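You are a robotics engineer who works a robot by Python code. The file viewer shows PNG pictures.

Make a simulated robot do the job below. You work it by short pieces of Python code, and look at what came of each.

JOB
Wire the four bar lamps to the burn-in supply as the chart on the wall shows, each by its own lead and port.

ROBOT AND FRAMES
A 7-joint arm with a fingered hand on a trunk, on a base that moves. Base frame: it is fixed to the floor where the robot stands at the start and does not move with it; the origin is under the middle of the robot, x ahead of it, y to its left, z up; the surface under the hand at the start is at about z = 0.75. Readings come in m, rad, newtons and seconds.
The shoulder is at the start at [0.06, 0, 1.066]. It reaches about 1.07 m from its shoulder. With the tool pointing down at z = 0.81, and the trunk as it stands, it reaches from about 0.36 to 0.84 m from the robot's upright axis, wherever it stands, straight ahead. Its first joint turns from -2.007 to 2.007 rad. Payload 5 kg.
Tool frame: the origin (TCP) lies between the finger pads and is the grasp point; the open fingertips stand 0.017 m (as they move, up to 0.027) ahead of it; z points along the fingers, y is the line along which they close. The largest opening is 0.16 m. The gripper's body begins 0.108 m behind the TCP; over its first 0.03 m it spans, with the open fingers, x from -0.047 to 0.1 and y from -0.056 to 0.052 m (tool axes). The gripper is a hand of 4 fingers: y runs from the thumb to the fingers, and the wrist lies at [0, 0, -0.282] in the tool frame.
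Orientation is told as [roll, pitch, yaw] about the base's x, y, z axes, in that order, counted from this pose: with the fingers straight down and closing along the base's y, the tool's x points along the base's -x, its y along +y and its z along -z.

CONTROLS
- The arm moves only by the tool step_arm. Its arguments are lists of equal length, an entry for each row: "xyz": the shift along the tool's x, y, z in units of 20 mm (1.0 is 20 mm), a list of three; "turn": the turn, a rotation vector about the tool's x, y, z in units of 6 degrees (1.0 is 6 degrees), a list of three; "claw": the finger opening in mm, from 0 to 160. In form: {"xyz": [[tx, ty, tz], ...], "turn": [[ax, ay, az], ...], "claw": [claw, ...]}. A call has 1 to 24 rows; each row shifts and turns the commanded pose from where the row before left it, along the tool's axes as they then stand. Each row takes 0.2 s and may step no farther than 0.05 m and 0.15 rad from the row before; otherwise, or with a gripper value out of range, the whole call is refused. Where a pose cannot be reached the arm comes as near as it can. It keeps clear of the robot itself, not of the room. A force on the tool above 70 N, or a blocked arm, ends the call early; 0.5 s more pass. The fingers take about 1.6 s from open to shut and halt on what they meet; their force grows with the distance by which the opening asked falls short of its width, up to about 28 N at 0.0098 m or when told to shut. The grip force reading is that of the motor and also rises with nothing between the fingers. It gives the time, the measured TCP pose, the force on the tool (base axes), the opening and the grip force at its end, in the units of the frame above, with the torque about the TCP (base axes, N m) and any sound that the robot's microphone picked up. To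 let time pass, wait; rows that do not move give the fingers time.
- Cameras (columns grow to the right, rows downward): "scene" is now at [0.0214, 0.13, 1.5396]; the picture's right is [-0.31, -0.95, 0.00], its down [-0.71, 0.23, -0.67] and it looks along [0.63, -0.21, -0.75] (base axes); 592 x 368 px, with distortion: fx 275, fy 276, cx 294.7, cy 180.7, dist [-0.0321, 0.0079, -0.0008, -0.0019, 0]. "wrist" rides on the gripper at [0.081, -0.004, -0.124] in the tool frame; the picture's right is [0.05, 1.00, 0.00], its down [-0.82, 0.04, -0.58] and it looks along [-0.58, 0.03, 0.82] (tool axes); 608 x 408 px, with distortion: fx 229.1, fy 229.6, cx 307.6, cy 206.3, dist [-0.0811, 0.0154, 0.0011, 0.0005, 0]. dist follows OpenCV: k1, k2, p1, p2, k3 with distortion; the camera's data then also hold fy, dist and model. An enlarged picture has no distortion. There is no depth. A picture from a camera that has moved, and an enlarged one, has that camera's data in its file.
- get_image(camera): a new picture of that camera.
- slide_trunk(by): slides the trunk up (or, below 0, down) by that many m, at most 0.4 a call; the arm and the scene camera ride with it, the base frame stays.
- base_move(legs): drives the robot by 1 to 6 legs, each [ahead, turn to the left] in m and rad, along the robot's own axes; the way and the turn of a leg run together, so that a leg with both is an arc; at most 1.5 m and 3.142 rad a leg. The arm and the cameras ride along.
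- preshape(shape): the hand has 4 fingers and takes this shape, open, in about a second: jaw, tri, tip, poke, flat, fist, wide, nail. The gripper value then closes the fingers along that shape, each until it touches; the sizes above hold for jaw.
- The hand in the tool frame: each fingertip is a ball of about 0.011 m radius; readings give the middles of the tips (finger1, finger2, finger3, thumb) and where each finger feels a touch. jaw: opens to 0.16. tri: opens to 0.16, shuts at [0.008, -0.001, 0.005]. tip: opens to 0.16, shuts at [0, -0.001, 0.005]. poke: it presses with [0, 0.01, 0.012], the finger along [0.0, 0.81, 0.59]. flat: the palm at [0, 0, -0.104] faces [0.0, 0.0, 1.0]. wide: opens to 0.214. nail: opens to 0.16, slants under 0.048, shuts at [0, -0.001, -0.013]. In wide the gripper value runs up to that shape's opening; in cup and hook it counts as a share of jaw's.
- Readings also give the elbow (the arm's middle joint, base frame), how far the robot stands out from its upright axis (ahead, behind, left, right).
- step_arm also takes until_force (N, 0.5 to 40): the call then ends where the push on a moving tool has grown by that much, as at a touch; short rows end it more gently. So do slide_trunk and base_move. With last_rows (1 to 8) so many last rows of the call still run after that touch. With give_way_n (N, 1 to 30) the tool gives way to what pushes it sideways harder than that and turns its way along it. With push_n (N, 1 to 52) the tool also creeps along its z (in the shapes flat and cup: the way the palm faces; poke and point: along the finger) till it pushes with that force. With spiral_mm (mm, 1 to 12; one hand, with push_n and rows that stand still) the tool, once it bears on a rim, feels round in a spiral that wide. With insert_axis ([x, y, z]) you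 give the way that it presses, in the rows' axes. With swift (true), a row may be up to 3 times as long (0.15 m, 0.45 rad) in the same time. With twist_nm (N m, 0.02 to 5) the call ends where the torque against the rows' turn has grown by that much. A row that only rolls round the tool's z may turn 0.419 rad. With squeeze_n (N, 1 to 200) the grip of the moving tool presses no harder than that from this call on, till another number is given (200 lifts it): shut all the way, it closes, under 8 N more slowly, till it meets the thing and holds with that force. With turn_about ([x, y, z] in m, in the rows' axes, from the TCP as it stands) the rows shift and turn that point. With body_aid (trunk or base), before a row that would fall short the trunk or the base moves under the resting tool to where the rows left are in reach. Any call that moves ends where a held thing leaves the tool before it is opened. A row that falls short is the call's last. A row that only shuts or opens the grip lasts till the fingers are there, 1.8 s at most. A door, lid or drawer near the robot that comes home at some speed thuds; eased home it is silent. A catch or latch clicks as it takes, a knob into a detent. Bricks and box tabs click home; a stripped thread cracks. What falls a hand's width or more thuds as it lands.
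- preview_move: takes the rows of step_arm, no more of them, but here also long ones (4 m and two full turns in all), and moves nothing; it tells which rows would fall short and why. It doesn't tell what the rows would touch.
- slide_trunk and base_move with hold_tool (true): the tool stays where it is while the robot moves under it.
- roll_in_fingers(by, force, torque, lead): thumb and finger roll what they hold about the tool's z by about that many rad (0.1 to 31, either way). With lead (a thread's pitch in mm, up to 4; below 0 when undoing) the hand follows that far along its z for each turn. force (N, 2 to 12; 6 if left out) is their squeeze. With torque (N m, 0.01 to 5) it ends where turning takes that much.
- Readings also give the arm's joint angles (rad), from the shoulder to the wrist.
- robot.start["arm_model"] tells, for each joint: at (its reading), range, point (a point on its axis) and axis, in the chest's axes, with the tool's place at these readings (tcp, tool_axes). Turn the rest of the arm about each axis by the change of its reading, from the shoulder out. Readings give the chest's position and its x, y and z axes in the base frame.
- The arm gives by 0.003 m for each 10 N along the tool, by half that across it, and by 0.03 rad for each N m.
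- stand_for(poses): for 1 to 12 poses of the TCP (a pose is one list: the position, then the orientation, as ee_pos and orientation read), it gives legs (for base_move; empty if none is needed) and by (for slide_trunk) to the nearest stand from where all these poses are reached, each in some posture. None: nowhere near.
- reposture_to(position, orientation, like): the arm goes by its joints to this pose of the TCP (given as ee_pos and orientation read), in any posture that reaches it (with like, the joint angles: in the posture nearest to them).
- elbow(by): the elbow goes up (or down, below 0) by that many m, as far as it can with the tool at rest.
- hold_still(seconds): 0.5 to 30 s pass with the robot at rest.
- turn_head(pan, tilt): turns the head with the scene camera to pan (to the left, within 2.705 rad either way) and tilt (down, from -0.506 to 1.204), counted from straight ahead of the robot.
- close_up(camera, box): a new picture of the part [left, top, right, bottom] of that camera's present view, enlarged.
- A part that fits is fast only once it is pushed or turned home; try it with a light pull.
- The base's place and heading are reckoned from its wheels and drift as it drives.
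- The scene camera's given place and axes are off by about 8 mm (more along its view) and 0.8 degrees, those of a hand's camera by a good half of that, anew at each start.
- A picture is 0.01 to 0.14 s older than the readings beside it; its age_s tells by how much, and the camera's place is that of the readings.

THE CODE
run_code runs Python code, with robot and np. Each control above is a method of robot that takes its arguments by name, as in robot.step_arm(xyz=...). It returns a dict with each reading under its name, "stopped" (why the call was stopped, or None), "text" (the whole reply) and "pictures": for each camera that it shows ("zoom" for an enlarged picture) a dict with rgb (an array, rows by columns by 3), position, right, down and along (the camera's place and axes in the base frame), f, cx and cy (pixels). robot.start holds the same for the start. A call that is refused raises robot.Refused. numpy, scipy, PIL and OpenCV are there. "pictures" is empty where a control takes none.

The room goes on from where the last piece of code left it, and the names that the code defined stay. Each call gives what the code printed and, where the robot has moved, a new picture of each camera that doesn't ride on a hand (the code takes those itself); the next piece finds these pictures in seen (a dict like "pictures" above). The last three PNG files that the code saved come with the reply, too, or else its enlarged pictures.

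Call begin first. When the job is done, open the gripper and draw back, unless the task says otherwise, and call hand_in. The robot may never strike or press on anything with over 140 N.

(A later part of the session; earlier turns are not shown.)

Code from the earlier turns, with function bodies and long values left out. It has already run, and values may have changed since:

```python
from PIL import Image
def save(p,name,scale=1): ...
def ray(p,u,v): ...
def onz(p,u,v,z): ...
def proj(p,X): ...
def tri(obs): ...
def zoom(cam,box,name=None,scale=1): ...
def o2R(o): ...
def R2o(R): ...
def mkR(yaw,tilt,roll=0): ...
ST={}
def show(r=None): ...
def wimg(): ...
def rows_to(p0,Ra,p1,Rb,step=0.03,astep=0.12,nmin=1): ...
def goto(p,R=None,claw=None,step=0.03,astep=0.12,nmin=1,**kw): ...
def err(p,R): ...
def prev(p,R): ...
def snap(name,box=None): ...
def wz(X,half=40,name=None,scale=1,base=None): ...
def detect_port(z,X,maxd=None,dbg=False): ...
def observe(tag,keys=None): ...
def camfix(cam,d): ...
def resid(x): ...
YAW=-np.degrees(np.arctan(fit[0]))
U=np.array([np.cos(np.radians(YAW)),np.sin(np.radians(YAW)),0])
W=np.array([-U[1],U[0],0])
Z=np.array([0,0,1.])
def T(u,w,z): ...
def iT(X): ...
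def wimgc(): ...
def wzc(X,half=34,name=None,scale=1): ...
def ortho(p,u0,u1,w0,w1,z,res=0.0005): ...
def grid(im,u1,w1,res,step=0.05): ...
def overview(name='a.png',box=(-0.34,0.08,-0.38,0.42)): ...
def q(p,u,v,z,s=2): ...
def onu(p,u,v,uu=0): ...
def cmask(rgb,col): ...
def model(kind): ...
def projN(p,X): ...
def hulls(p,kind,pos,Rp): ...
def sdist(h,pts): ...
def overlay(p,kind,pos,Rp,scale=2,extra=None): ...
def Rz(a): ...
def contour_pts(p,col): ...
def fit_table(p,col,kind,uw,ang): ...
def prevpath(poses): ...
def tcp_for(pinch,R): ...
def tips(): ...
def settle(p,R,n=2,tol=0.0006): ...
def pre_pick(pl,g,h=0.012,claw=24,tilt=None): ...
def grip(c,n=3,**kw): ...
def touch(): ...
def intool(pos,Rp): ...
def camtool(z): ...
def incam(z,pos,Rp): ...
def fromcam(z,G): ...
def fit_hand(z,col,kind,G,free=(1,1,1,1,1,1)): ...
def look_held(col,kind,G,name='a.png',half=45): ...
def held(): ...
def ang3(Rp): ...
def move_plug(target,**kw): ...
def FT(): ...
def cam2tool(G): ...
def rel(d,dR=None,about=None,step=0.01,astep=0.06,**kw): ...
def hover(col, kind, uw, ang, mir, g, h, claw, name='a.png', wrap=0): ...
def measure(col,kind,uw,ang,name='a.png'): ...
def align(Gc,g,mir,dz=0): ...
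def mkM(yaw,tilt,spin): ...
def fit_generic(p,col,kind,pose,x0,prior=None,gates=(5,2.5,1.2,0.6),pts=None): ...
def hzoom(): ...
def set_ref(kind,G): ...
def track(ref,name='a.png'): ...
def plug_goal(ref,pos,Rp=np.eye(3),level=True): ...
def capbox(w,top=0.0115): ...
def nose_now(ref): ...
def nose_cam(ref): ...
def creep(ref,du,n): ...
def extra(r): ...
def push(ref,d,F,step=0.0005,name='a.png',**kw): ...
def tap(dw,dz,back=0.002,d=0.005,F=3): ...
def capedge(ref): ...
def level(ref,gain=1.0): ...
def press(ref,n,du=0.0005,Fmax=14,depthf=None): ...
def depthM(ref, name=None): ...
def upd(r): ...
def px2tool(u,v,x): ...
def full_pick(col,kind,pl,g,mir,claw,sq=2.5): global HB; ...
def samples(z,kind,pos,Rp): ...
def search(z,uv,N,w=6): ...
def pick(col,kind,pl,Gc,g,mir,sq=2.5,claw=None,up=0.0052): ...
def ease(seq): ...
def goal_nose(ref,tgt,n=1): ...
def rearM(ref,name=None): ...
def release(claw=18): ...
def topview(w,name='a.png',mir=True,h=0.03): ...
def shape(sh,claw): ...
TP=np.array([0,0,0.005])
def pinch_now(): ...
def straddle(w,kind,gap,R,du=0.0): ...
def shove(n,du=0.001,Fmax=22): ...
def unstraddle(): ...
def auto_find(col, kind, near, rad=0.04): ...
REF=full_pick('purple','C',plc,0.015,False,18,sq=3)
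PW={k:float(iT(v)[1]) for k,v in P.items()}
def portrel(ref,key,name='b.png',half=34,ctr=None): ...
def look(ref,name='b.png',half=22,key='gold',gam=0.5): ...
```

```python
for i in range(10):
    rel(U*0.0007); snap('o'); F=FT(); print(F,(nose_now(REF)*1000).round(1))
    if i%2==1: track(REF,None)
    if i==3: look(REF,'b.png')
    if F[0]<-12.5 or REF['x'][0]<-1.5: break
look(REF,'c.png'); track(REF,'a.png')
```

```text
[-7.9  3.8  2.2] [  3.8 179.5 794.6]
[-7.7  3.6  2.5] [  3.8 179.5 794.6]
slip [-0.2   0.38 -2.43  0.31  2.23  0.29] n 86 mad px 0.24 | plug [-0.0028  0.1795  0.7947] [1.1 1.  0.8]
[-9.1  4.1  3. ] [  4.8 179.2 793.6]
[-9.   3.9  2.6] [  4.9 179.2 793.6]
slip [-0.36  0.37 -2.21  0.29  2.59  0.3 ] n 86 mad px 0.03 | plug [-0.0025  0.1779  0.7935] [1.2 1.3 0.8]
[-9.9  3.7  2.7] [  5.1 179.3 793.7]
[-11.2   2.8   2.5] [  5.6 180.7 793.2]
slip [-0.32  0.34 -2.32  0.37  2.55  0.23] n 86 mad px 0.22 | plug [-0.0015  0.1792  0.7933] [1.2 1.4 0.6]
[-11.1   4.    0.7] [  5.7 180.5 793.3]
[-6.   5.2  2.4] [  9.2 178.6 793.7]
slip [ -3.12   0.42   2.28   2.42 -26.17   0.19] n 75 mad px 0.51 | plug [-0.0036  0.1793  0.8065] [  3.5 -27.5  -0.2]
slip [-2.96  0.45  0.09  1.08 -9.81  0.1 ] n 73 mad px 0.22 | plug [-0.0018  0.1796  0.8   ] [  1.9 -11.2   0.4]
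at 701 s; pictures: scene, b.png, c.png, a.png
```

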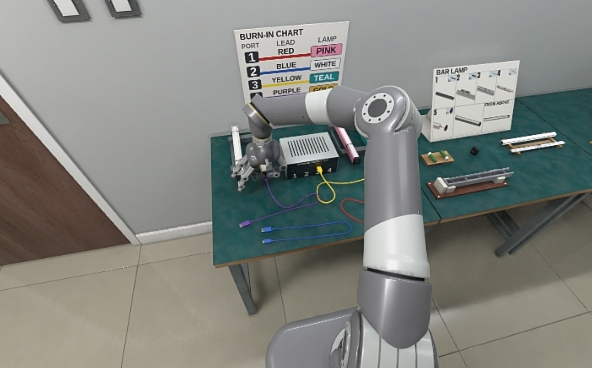

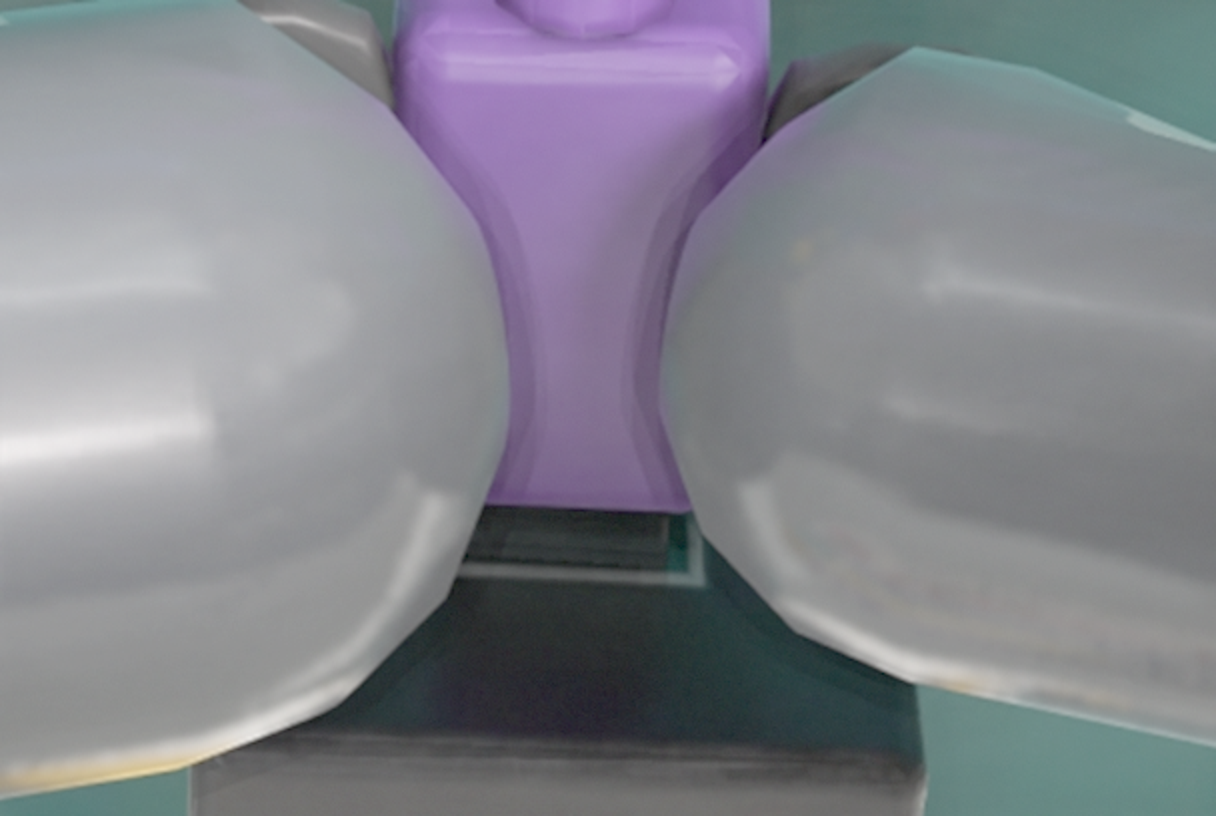

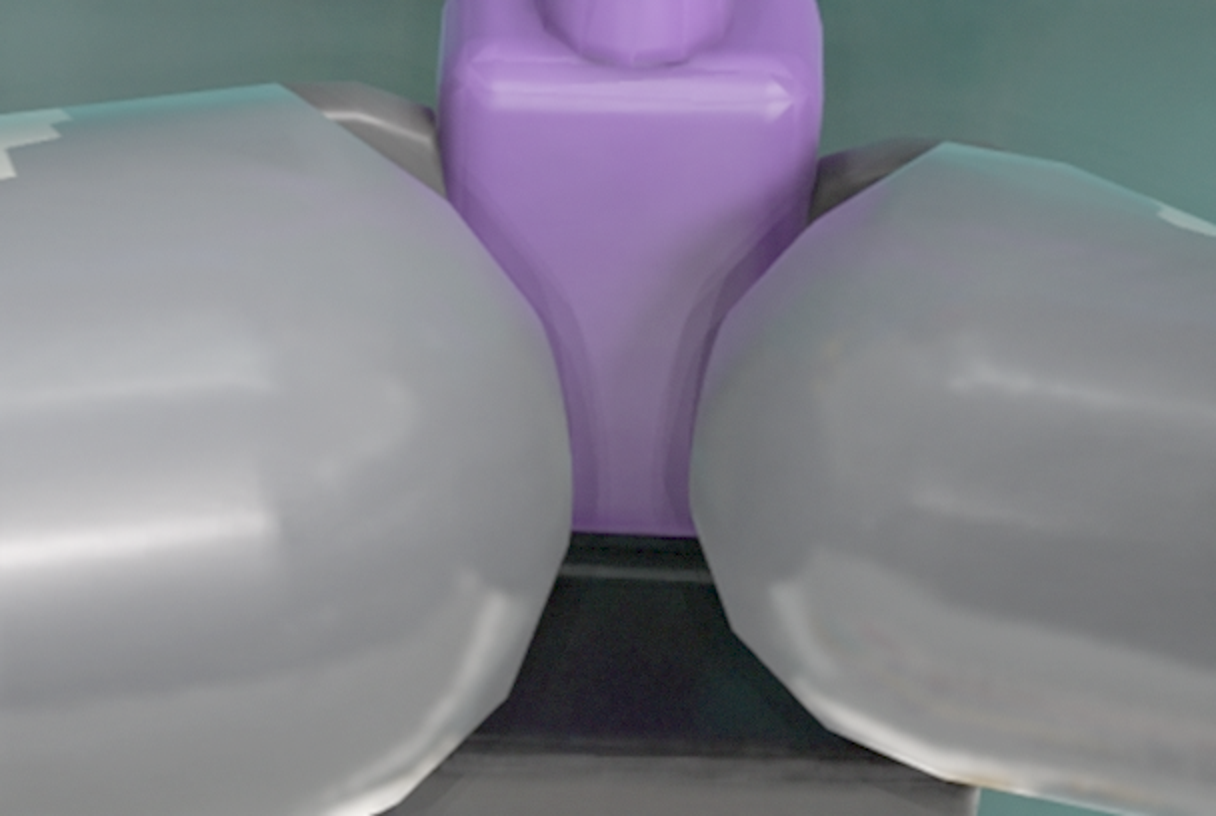

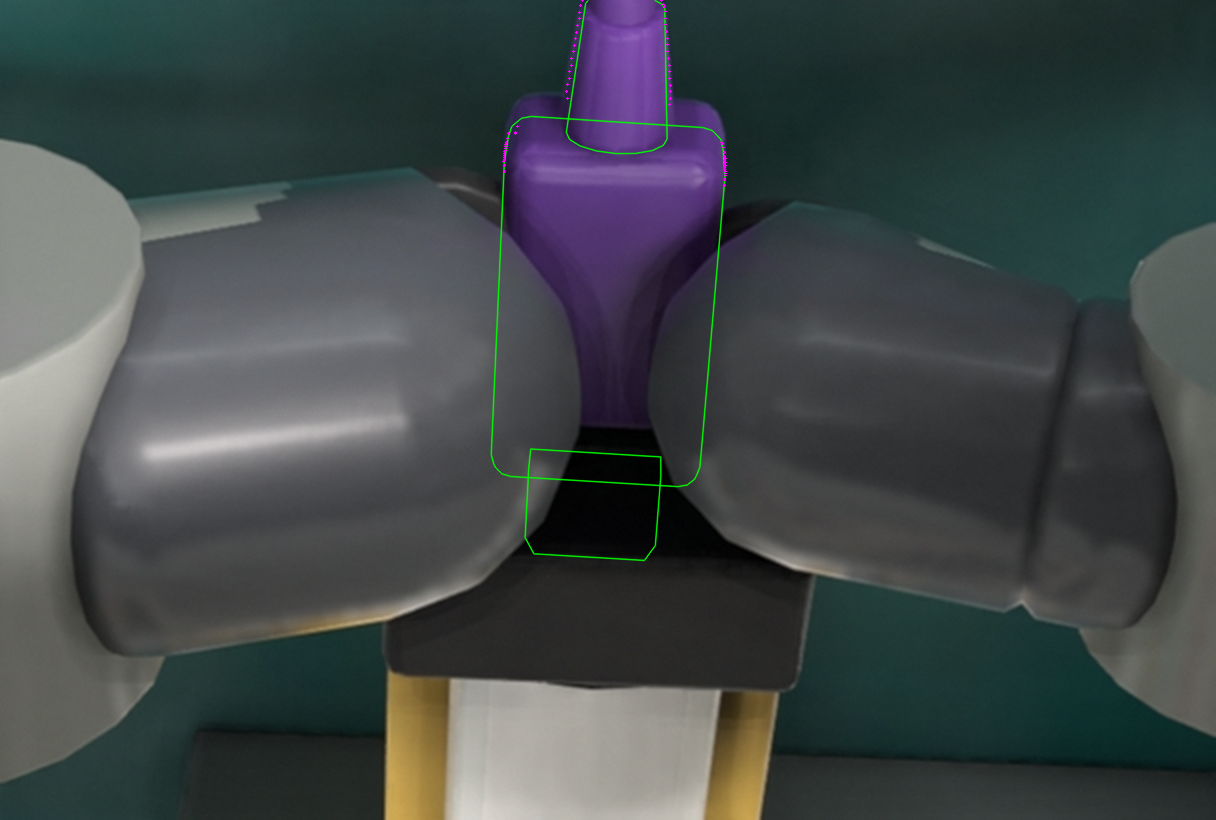

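```python
rel(-U*0.002); snap('o'); print(FT())
ease([12,6]); print(FT()); rel(W*0.001); ease([4]); print(FT()); rel(W*0.001); ease([3]); print(FT())
grip(18,3); snap('o'); print(FT(),touch(),ST['r']['fingertips']); look(REF,'a.png',half=34)
rel(Z*0.03-U*0.002,step=0.005,until_force=3); snap('o'); show(); print(touch()); look(REF,'b.png',half=34)
print(TP)
```

```text
[-1.7  5.5  3.1]
[-1.5  5.6  2.9]
[-2.6  3.   1.7]
[-2.5  2.3  1.8]
[-0.2 -0.2 -0.1] [] [[0.0301, 0.1251, -0.0157], [-0.0001, 0.0203, -0.0124], [-0.03, 0.1222, -0.0124], [-0.0003, -0.0224, -0.0136]]
t 710.9 p [0.7914, 0.0307, 0.8286] o [ 0.6 -1.5 -5.1] F [-0.8, 0.0, 0.8] T [0.03, 0.02, -0.04] w 0.0184 gf 0.0 stop None
[]
[0.    0.    0.005]
at 711 s; pictures: scene, a.png, b.png
```

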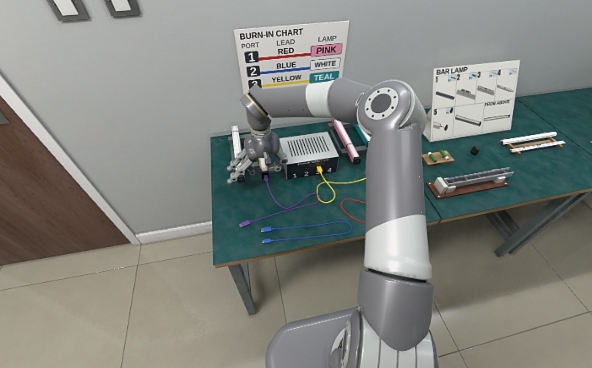

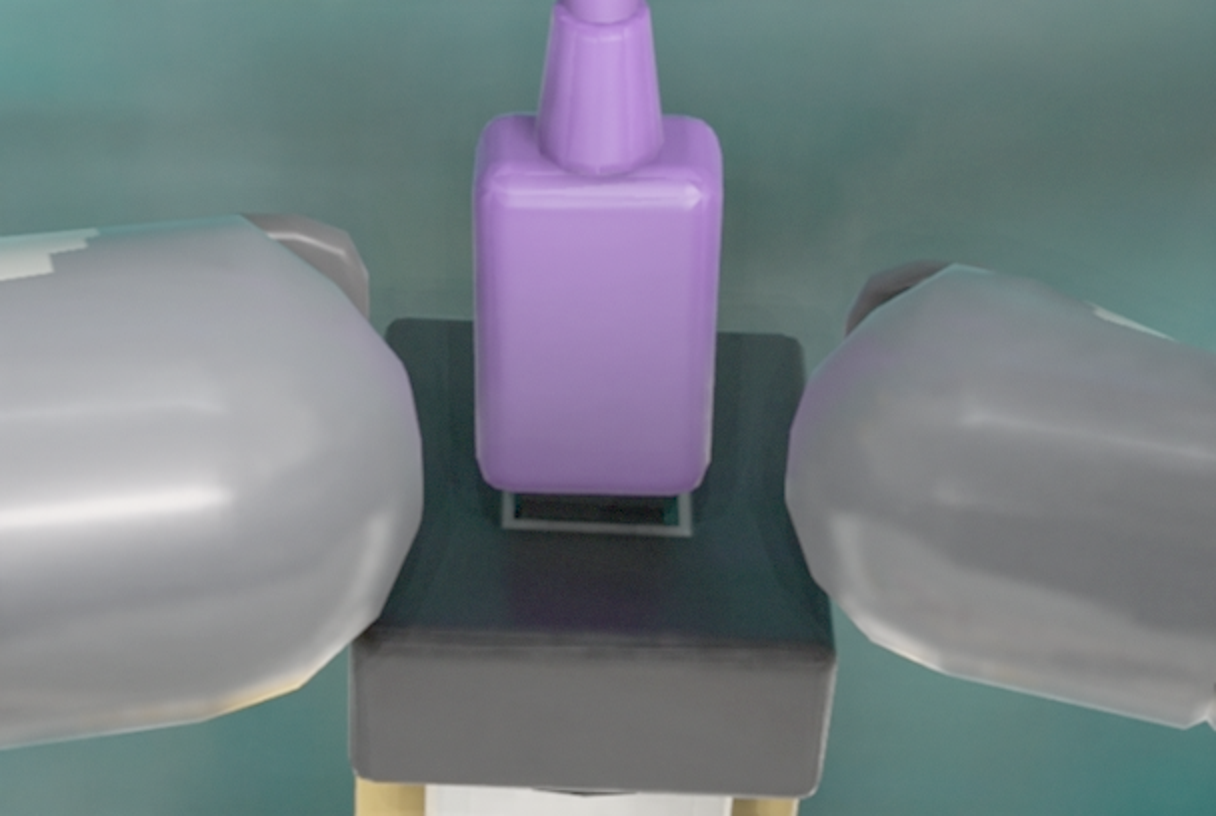

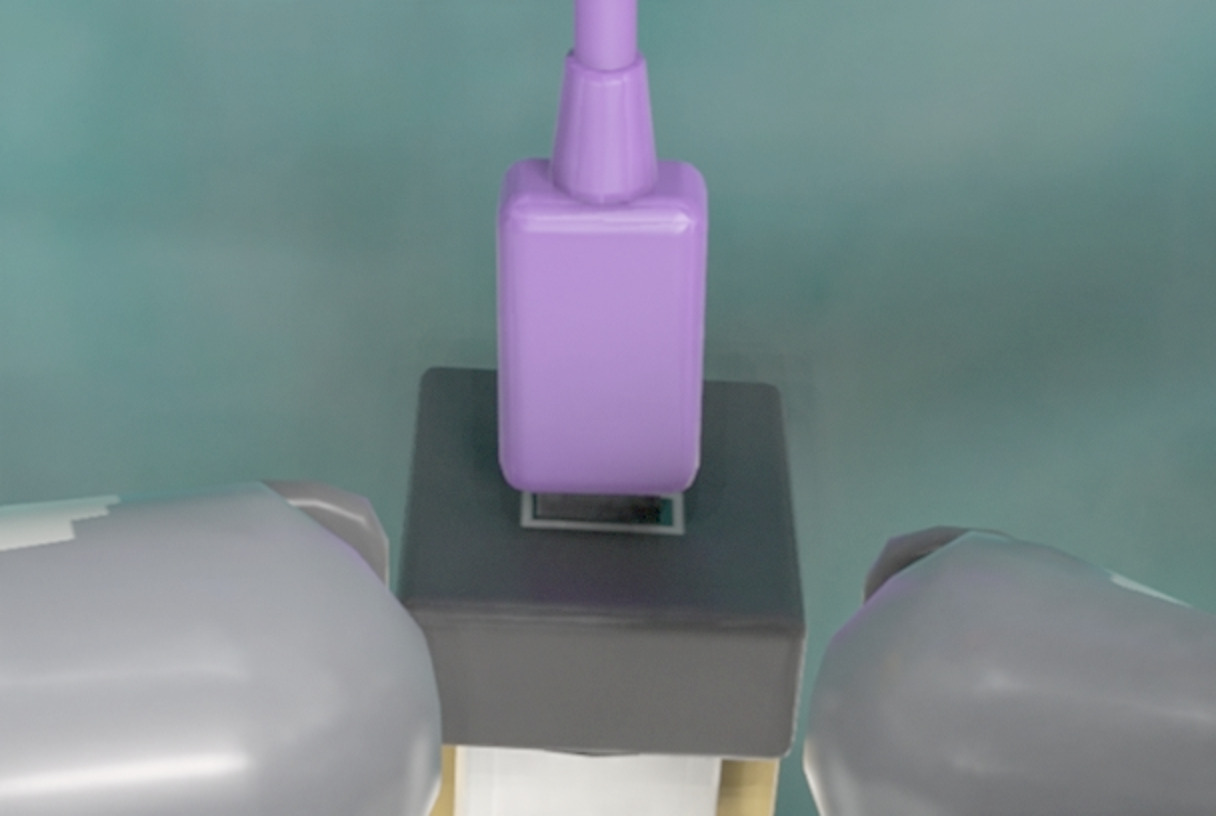

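```python
goto(T(-0.06,PW['gold'],0.89),mkR(YAW,0),step=0.015); shape('tip',16)
R30=mkR(YAW,30); print(prevpath([(T(-0.045,PW['gold'],0.83),R30),(T(-0.03,PW['gold'],0.797),R30)]))
goto(T(-0.05,PW['gold'],0.87),R30,claw=16,step=0.015)
straddle(PW['gold'],'C',0.003,R30); print([iT(t).round(4) for t in tips()]); look(REF,'a.png',half=50)
```

```text
[1, 2]every row is in reach
fingertips at the last pose, as now bent (base frame): [[0.754, 0.158, 0.794], [0.779, 0.048, 0.791], [0.806, 0.152, 0.823], [0.774, 0.01, 0.793]]
[-0.0427  0.1807  0.795 ] [0.1 0.5 0.2] []
[array([-0.0793,  0.3065,  0.7977]), array([-0.0421,  0.2003,  0.7937]), array([-0.0266,  0.305 ,  0.8274]), array([-0.0429,  0.1607,  0.7956])]
at 722 s; pictures: scene, a.png
```

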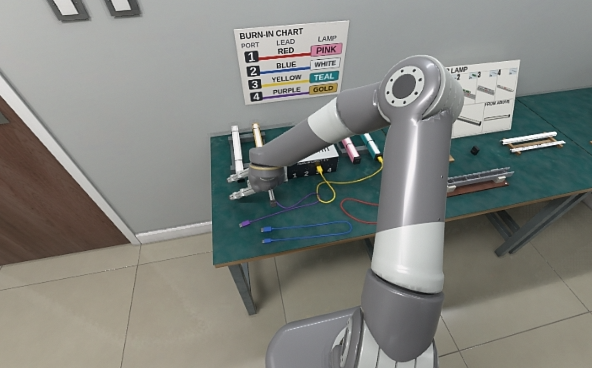

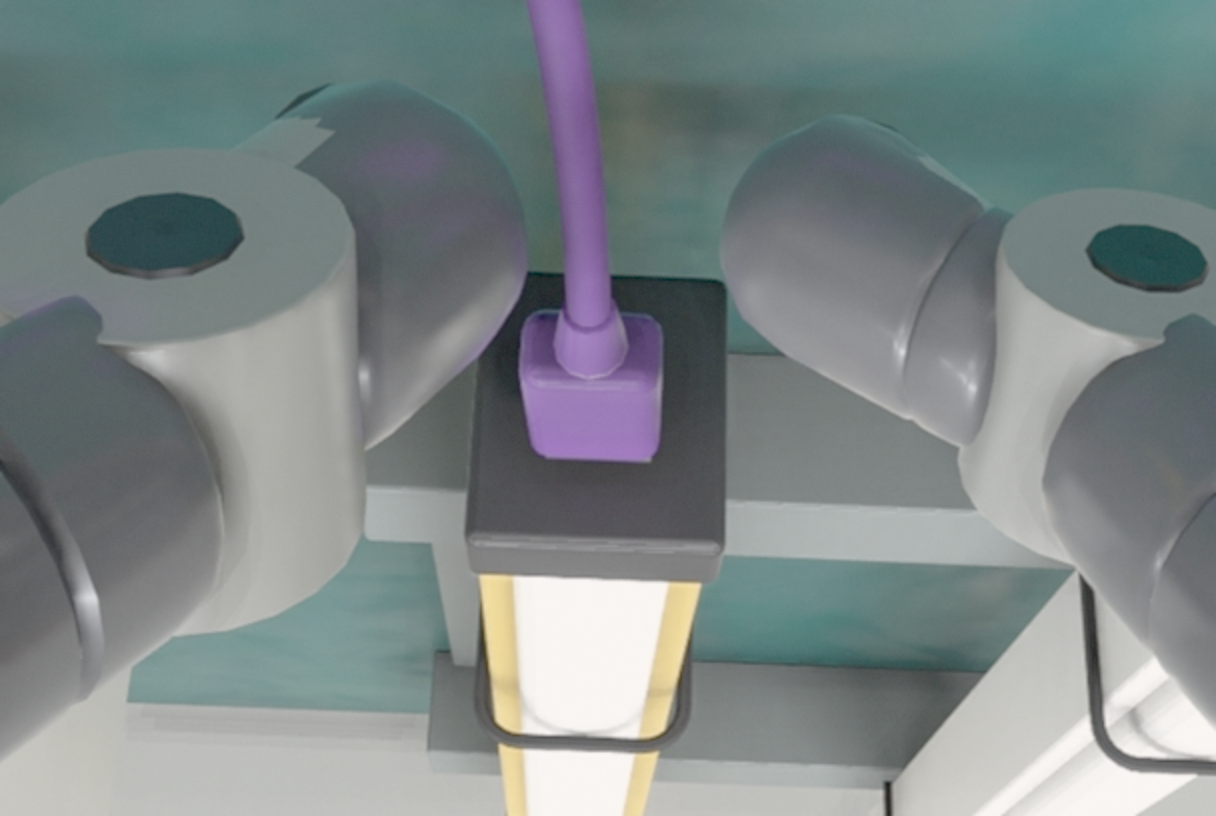

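```python
rel(-W*0.003); grip(5,3); snap('o'); print(FT(),touch(),pinch_now()); look(REF,'a.png',half=40)
shove(9,0.001,Fmax=5); look(REF,'b.png',half=40); print(touch())
```

```text
[-0.4  0.2 -0.4] [] [-0.04285276  0.178351    0.79367253]
0 F [-0.   0.3 -0.2] [-42.2 177.3 793.9] 0.0049
1 F [-0.2  0.  -0.1] [-40.9 177.7 793.2] 0.0049
2 F [-0.4  0.  -0.1] [-39.6 177.4 793.2] 0.0049
3 F [0.1 0.2 0.1] [-38.4 177.8 794.2] 0.0049
4 F [ 0.5  0.1 -0.2] [-38.  177.3 795.2] 0.0049
5 F [ 0.1 -0.1  0. ] [-37.  178.  796.1] 0.0049
6 F [-0.2 -0.1 -0. ] [-37. 178. 796.] 0.0049
7 F [ 0.2 -0.2  0.2] [-36.2 177.9 796.2] 0.0049
8 F [-0.1  0.2 -0.2] [-33.1 178.6 795.6] 0.0049
[]
at 735 s; pictures: scene, a.png, b.png
```

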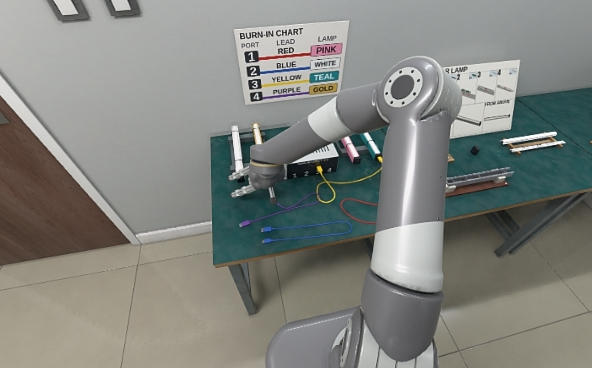

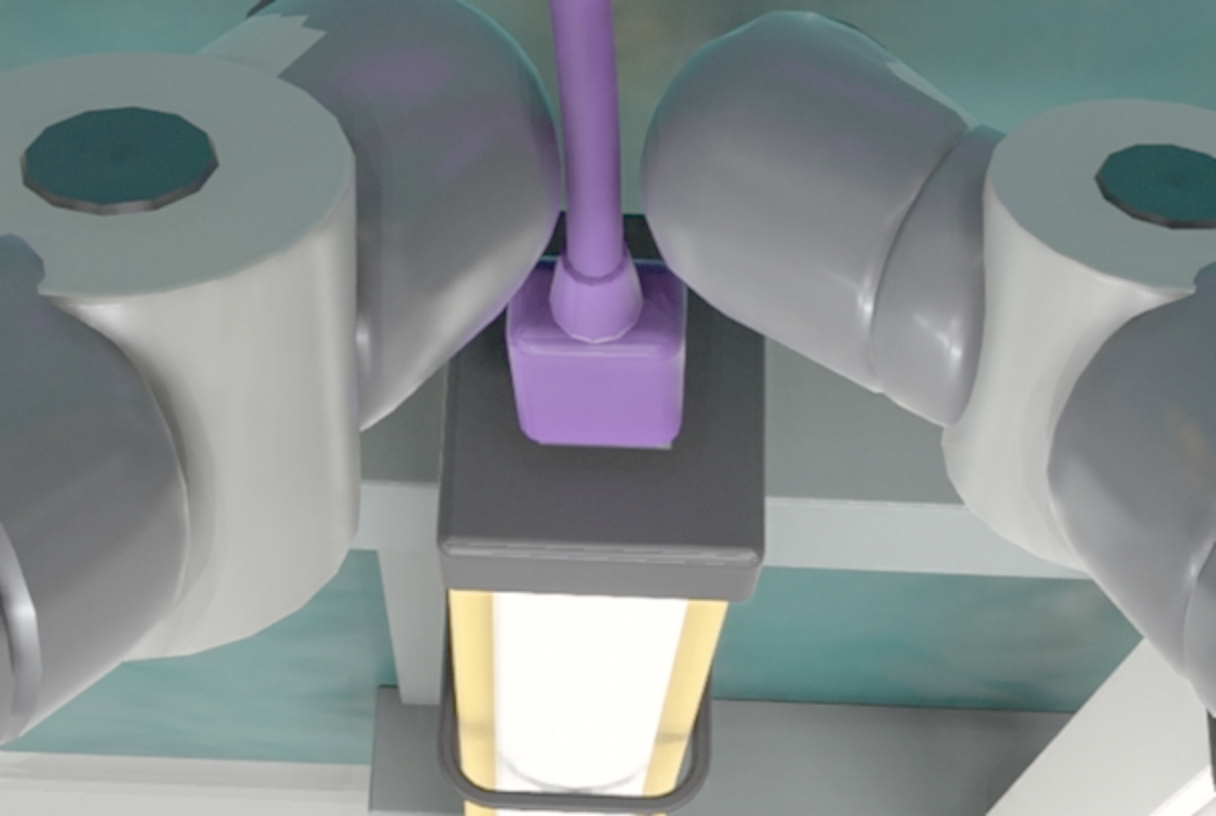

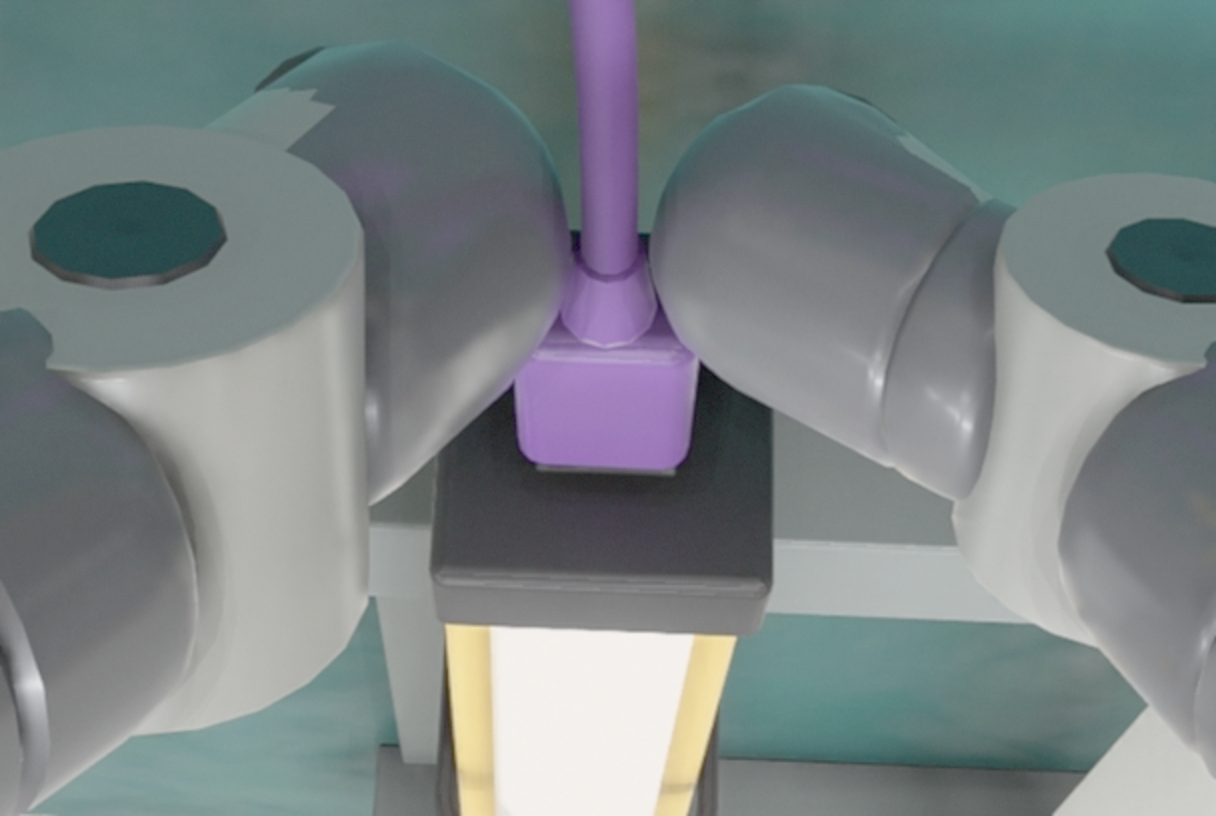

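```python
rel(-Z*0.0007); shove(14,0.001,Fmax=13.5); look(REF,'b.png',half=40); print(touch())
```

```text
0 F [-1.3  0.5 -0.1] [-32.9 177.4 794.9] 0.0041
1 F [-2.4  0.5  0. ] [-32.6 177.5 795. ] 0.003
2 F [-2.4  0.3  0.4] [-31.7 177.3 794.8] 0.0049
3 F [-3.3  0.  -0.2] [-30.7 178.2 795. ] 0.005
4 F [-4.9 -0.1 -0. ] [-30.6 178.4 793.6] 0.0053
5 F [-7.3 -0.3  0.3] [-31.2 177.5 794.2] 0.0033
6 F [-8.7 -0.8 -0.5] [-30.1 177.2 793.8] 0.0044
7 F [-10.5  -0.5  -0.2] [-30.3 177.5 793.6] 0.0066
  >> heard: snap
8 F [-8.  -1.6 -0. ] [-27.7 177.5 794.5] 0.0039
9 F [-9.3 -1.4  0.3] [-27.1 176.1 794.6] 0.0059
10 F [-10.7  -0.7   0.5] [-26.8 177.8 795.1] 0.0048
11 F [-12.7  -1.   -0. ] [-26.9 177.5 795. ] 0.0048
12 F [-14.8  -1.1   0.6] [-26.5 177.4 794.5] 0.0059
['touch: [-, [-0.0031, 0.0063, 0.0071], -, [-0.0042, -0.0069, 0.0077]]']
at 749 s; pictures: scene, b.png
```

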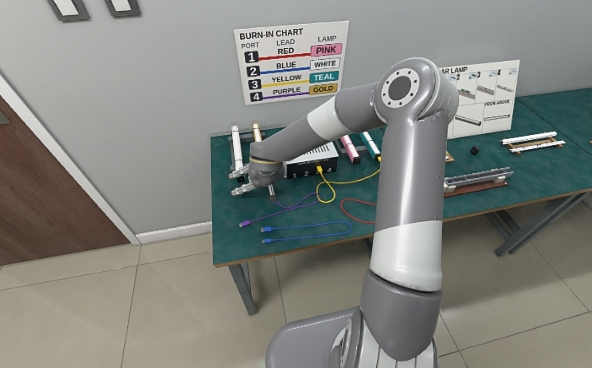

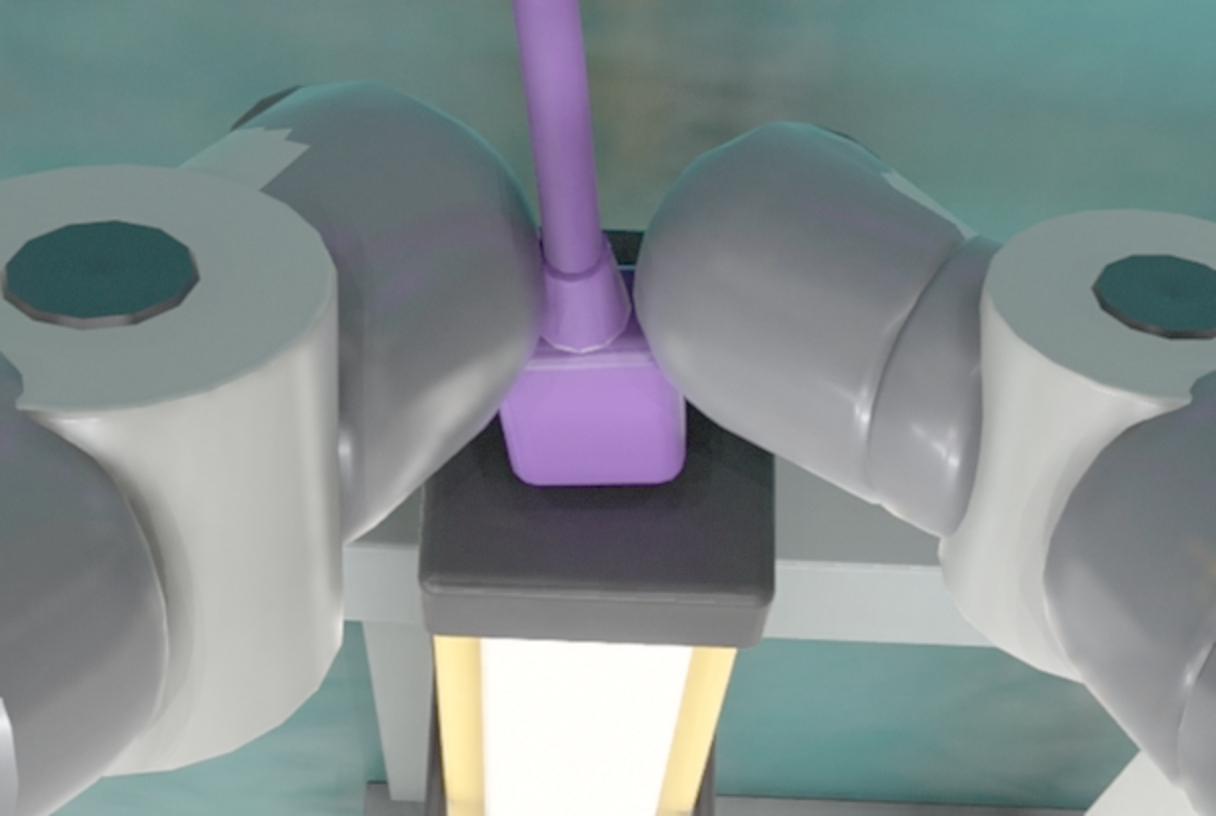

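```python
rel(-U*0.014,step=0.002); grip(18,2); rel(Z*0.04,step=0.006,until_force=3); 
goto(T(-0.17,0.05,0.97),mkR(YAW,0),claw=160,step=0.025); snap('o'); overview('a.png')
```

```text
at 757 s; pictures: scene, a.png
```

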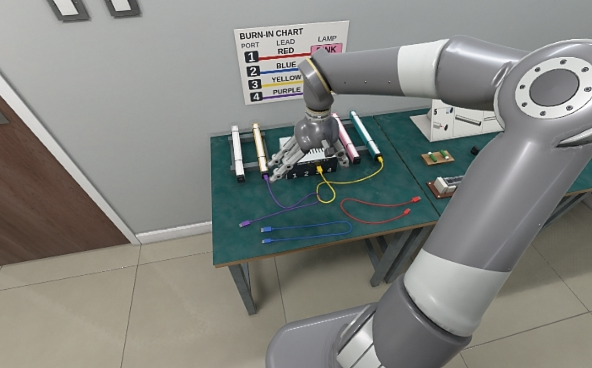

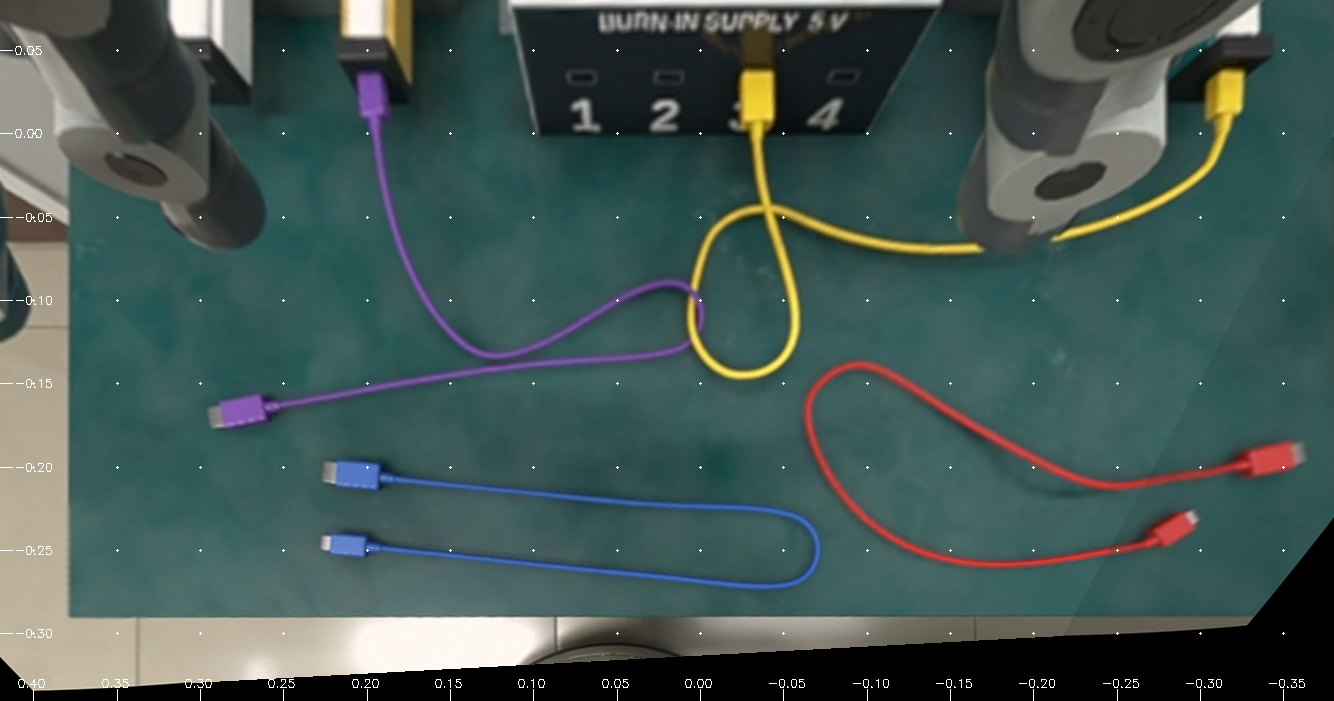

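```python
shape('nail',20)
Rm=mkR(YAW-80,0)
print(prevpath([(T(-0.165,0.265,0.85),Rm),(T(-0.165,0.265,0.755),Rm),(T(-0.11,0.18,0.84),mkR(YAW-130,0)),(T(-0.09,-0.05,0.84),mkR(YAW-180,0)),(T(-0.02,-0.069,0.795),mkR(YAW-180,0))]))
goto(T(-0.165,0.265,0.88),Rm,claw=20,step=0.025); snap('o')
pl,Gc=hover('purple','A',(-0.167,0.285),100,True,0.021,0.05,20)
```

```text
[2, 3, 5, 7, 8]every row is in reach
fingertips at the last pose, as now bent (base frame): [[0.778, -0.343, 0.808], [0.759, -0.235, 0.807], [0.718, -0.337, 0.808], [0.763, -0.193, 0.808]]
purple A front at [-0.1671  0.284   0.7537] ang 101.3 n 410 rms 0.14
at 766 s; pictures: scene, a.png
```

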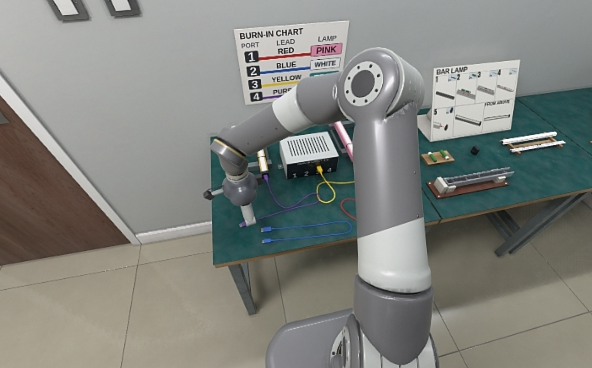

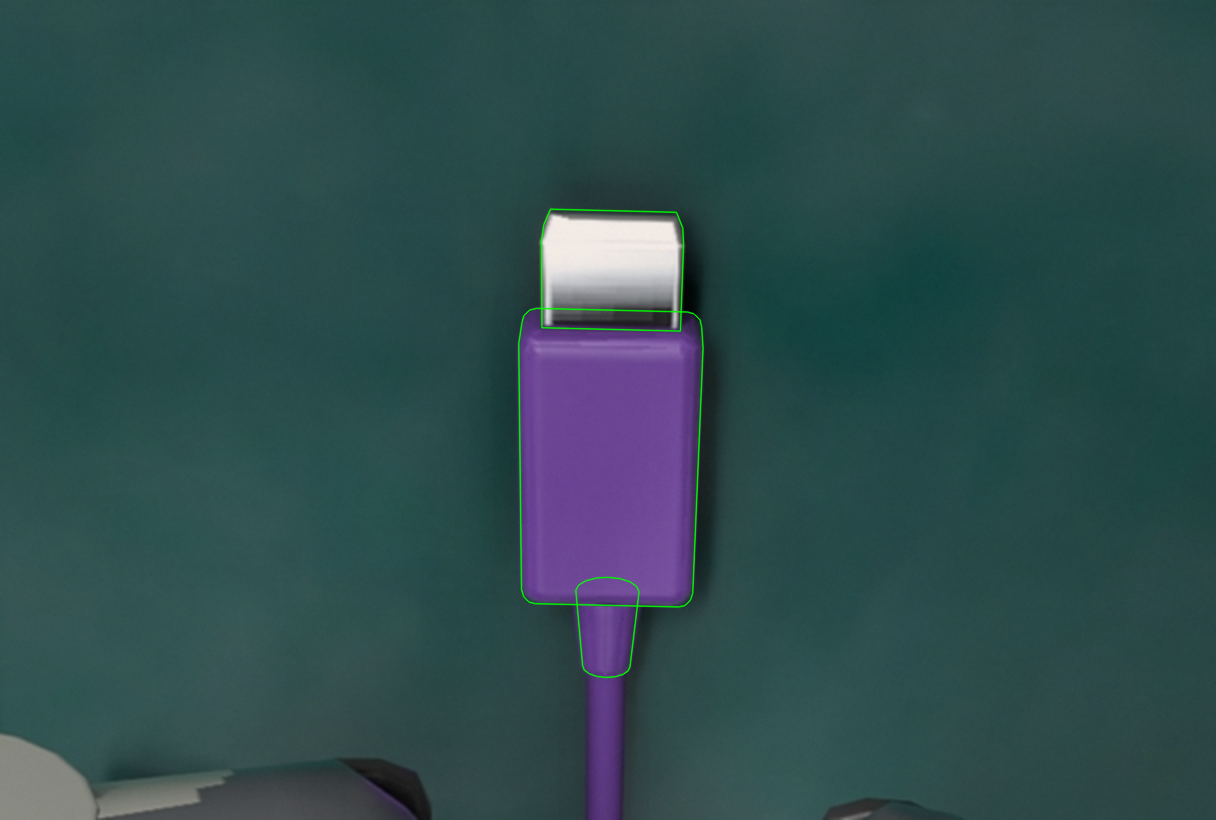

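```python
REF=full_pick('purple','A',pl,0.021,True,20,sq=3)
rel(Z*0.012,step=0.004); snap('o'); show(); track(REF,'b.png')
```

```text
purple A front at [-0.168   0.2845  0.7537] ang 101.3 n 467 rms 0.13
align mm [ 1.5 -2.3 17.8] dyaw 0.0
purple A front at [-0.1678  0.2843  0.7537] ang 101.4 n 480 rms 0.13
align mm [-0.3 -1.3  7.7] dyaw 0.1
STOP stopped in row 16: the force on the tool changed by as much as was asked; the commanded pose now lies on the row's line, as far along as the tool got
t 773.8 p [0.6534, 0.1291, 0.7483] o [  0.3   0.  -84.3] F [-0.4, 0.2, 0.5] T [0.01, 0.0, -0.01] w 0.0202 gf 0.1 stop stopped in row 16: the force on the tool changed by as much as was asked; the commanded pose now lies on the row's line, as far along as the tool got
['touch: [-, -, -, [0.0002, -0.0234, -0.0004]]']
t 776.8 p [0.6513, 0.1273, 0.7544] o [  0.3   0.2 -84.3] F [-0.6, -0.4, 1.3] T [0.0, -0.02, 0.02] w 0.008 gf 3.3 stop None
[[0.0299, 0.1149, -0.0066], [0.0003, 0.0136, -0.0121], [-0.0294, 0.1117, -0.0047], [-0.0006, -0.0182, -0.0143]] ['touch: [-, [0.0008, 0.007, -0.003], [-0.0302, 0.1118, 0.0048], [0.0025, -0.0088, -0.0016]]']
purple A front at [-0.1703  0.2842  0.7537] ang 102.0 n 444 rms 0.16
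in tool [21.4 -1.3  0.4]
t 778.4 p [0.6529, 0.1285, 0.7674] o [  0.3   0.  -84.2] F [0.8, 0.6, -0.8] T [0.02, -0.02, 0.01] w 0.0079 gf 3.3 stop None
slip [-0.02 -0.03 -0.24 -0.25  0.05 -0.11] n 194 mad px 0.02 | plug [-0.1684  0.2856  0.7659] [ -0.2  -0.  101.8]
at 778 s; pictures: scene, a.png, b.png
```

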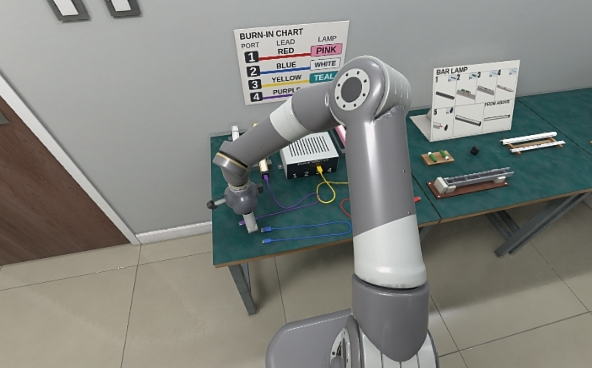

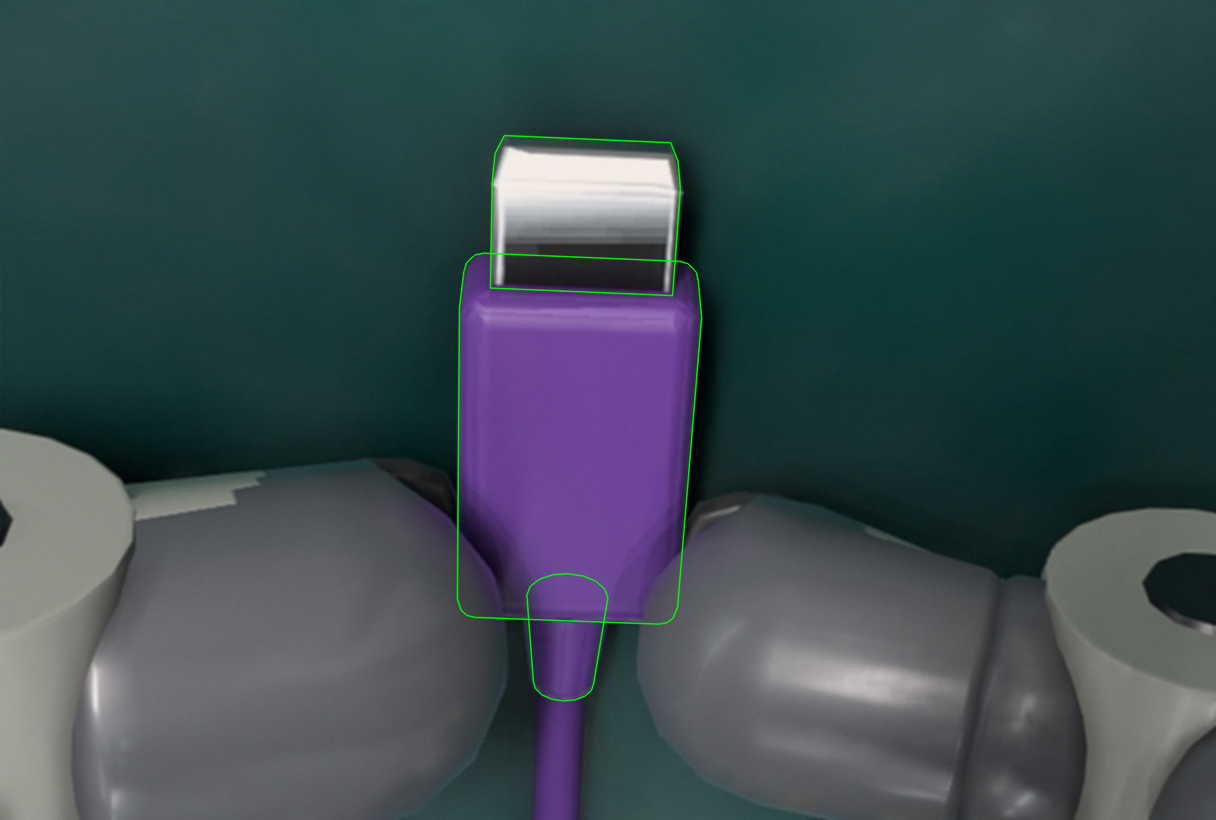

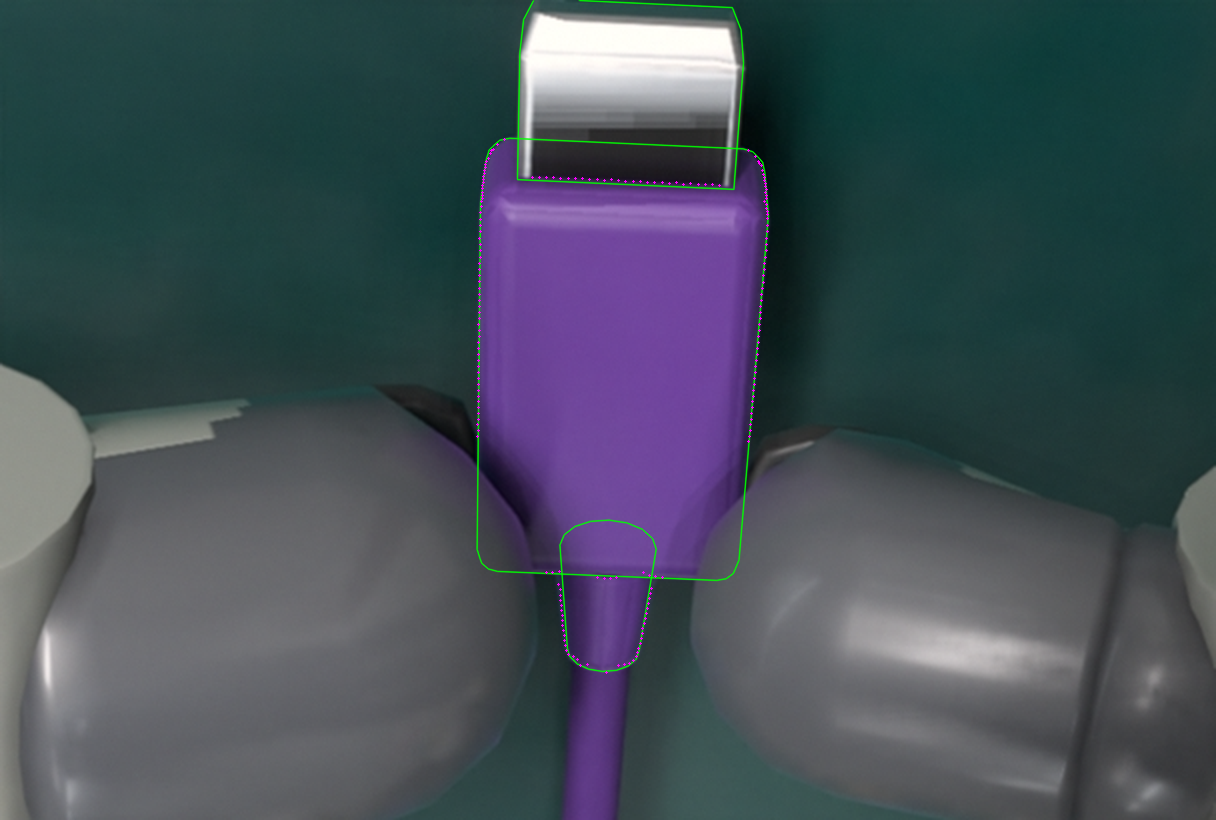

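```python
rel(Z*0.02,step=0.006); ease([5,8]); snap('o'); track(REF,None)
def sc(name,box=(190,110,450,272)):
    z=zoom('scene',list(box)); Image.fromarray(z['rgb']).resize((1184,736),Image.BICUBIC).save(name)
for (u,w,z,a),nm in zip([(-0.15,0.25,0.835,80),(-0.11,0.18,0.845,45),(-0.085,0.10,0.85,10)],['a.png','b.png','c.png']):
    p,R=plug_goal(REF,T(u,w,z),Rz(np.radians(a))); r=goto(p,R,step=0.01,astep=0.07,until_force=4); snap('o'); print(FT()); track(REF,None); sc(nm)
    if r['stopped']: break
```

```text
slip [-0.33  0.04 -0.81 -0.25  0.35 -0.1 ] n 194 mad px 0.02 | plug [-0.1673  0.2841  0.7865] [ -0.4   0.2 101.8]
[0.1 0.1 0. ]
slip [-0.38  0.02 -0.82 -0.5   0.46 -0.05] n 193 mad px 0.2 | plug [-0.1494  0.2504  0.8352] [-0.3  0.3 79.9]
[ 0.4  0.3 -0.2]
slip [-0.41  0.03 -0.9  -0.58  0.1  -0.14] n 191 mad px 0.23 | plug [-0.1103  0.1795  0.846 ] [-0.2 -0.3 45.2]
[-0.3  0.2 -0.4]
slip [-0.43  0.03 -0.95 -0.83  0.3  -0.23] n 191 mad px 0.25 | plug [-0.0857  0.0976  0.8484] [-0.2  0.1 10.1]
at 793 s; pictures: scene, a.png, b.png, c.png
```

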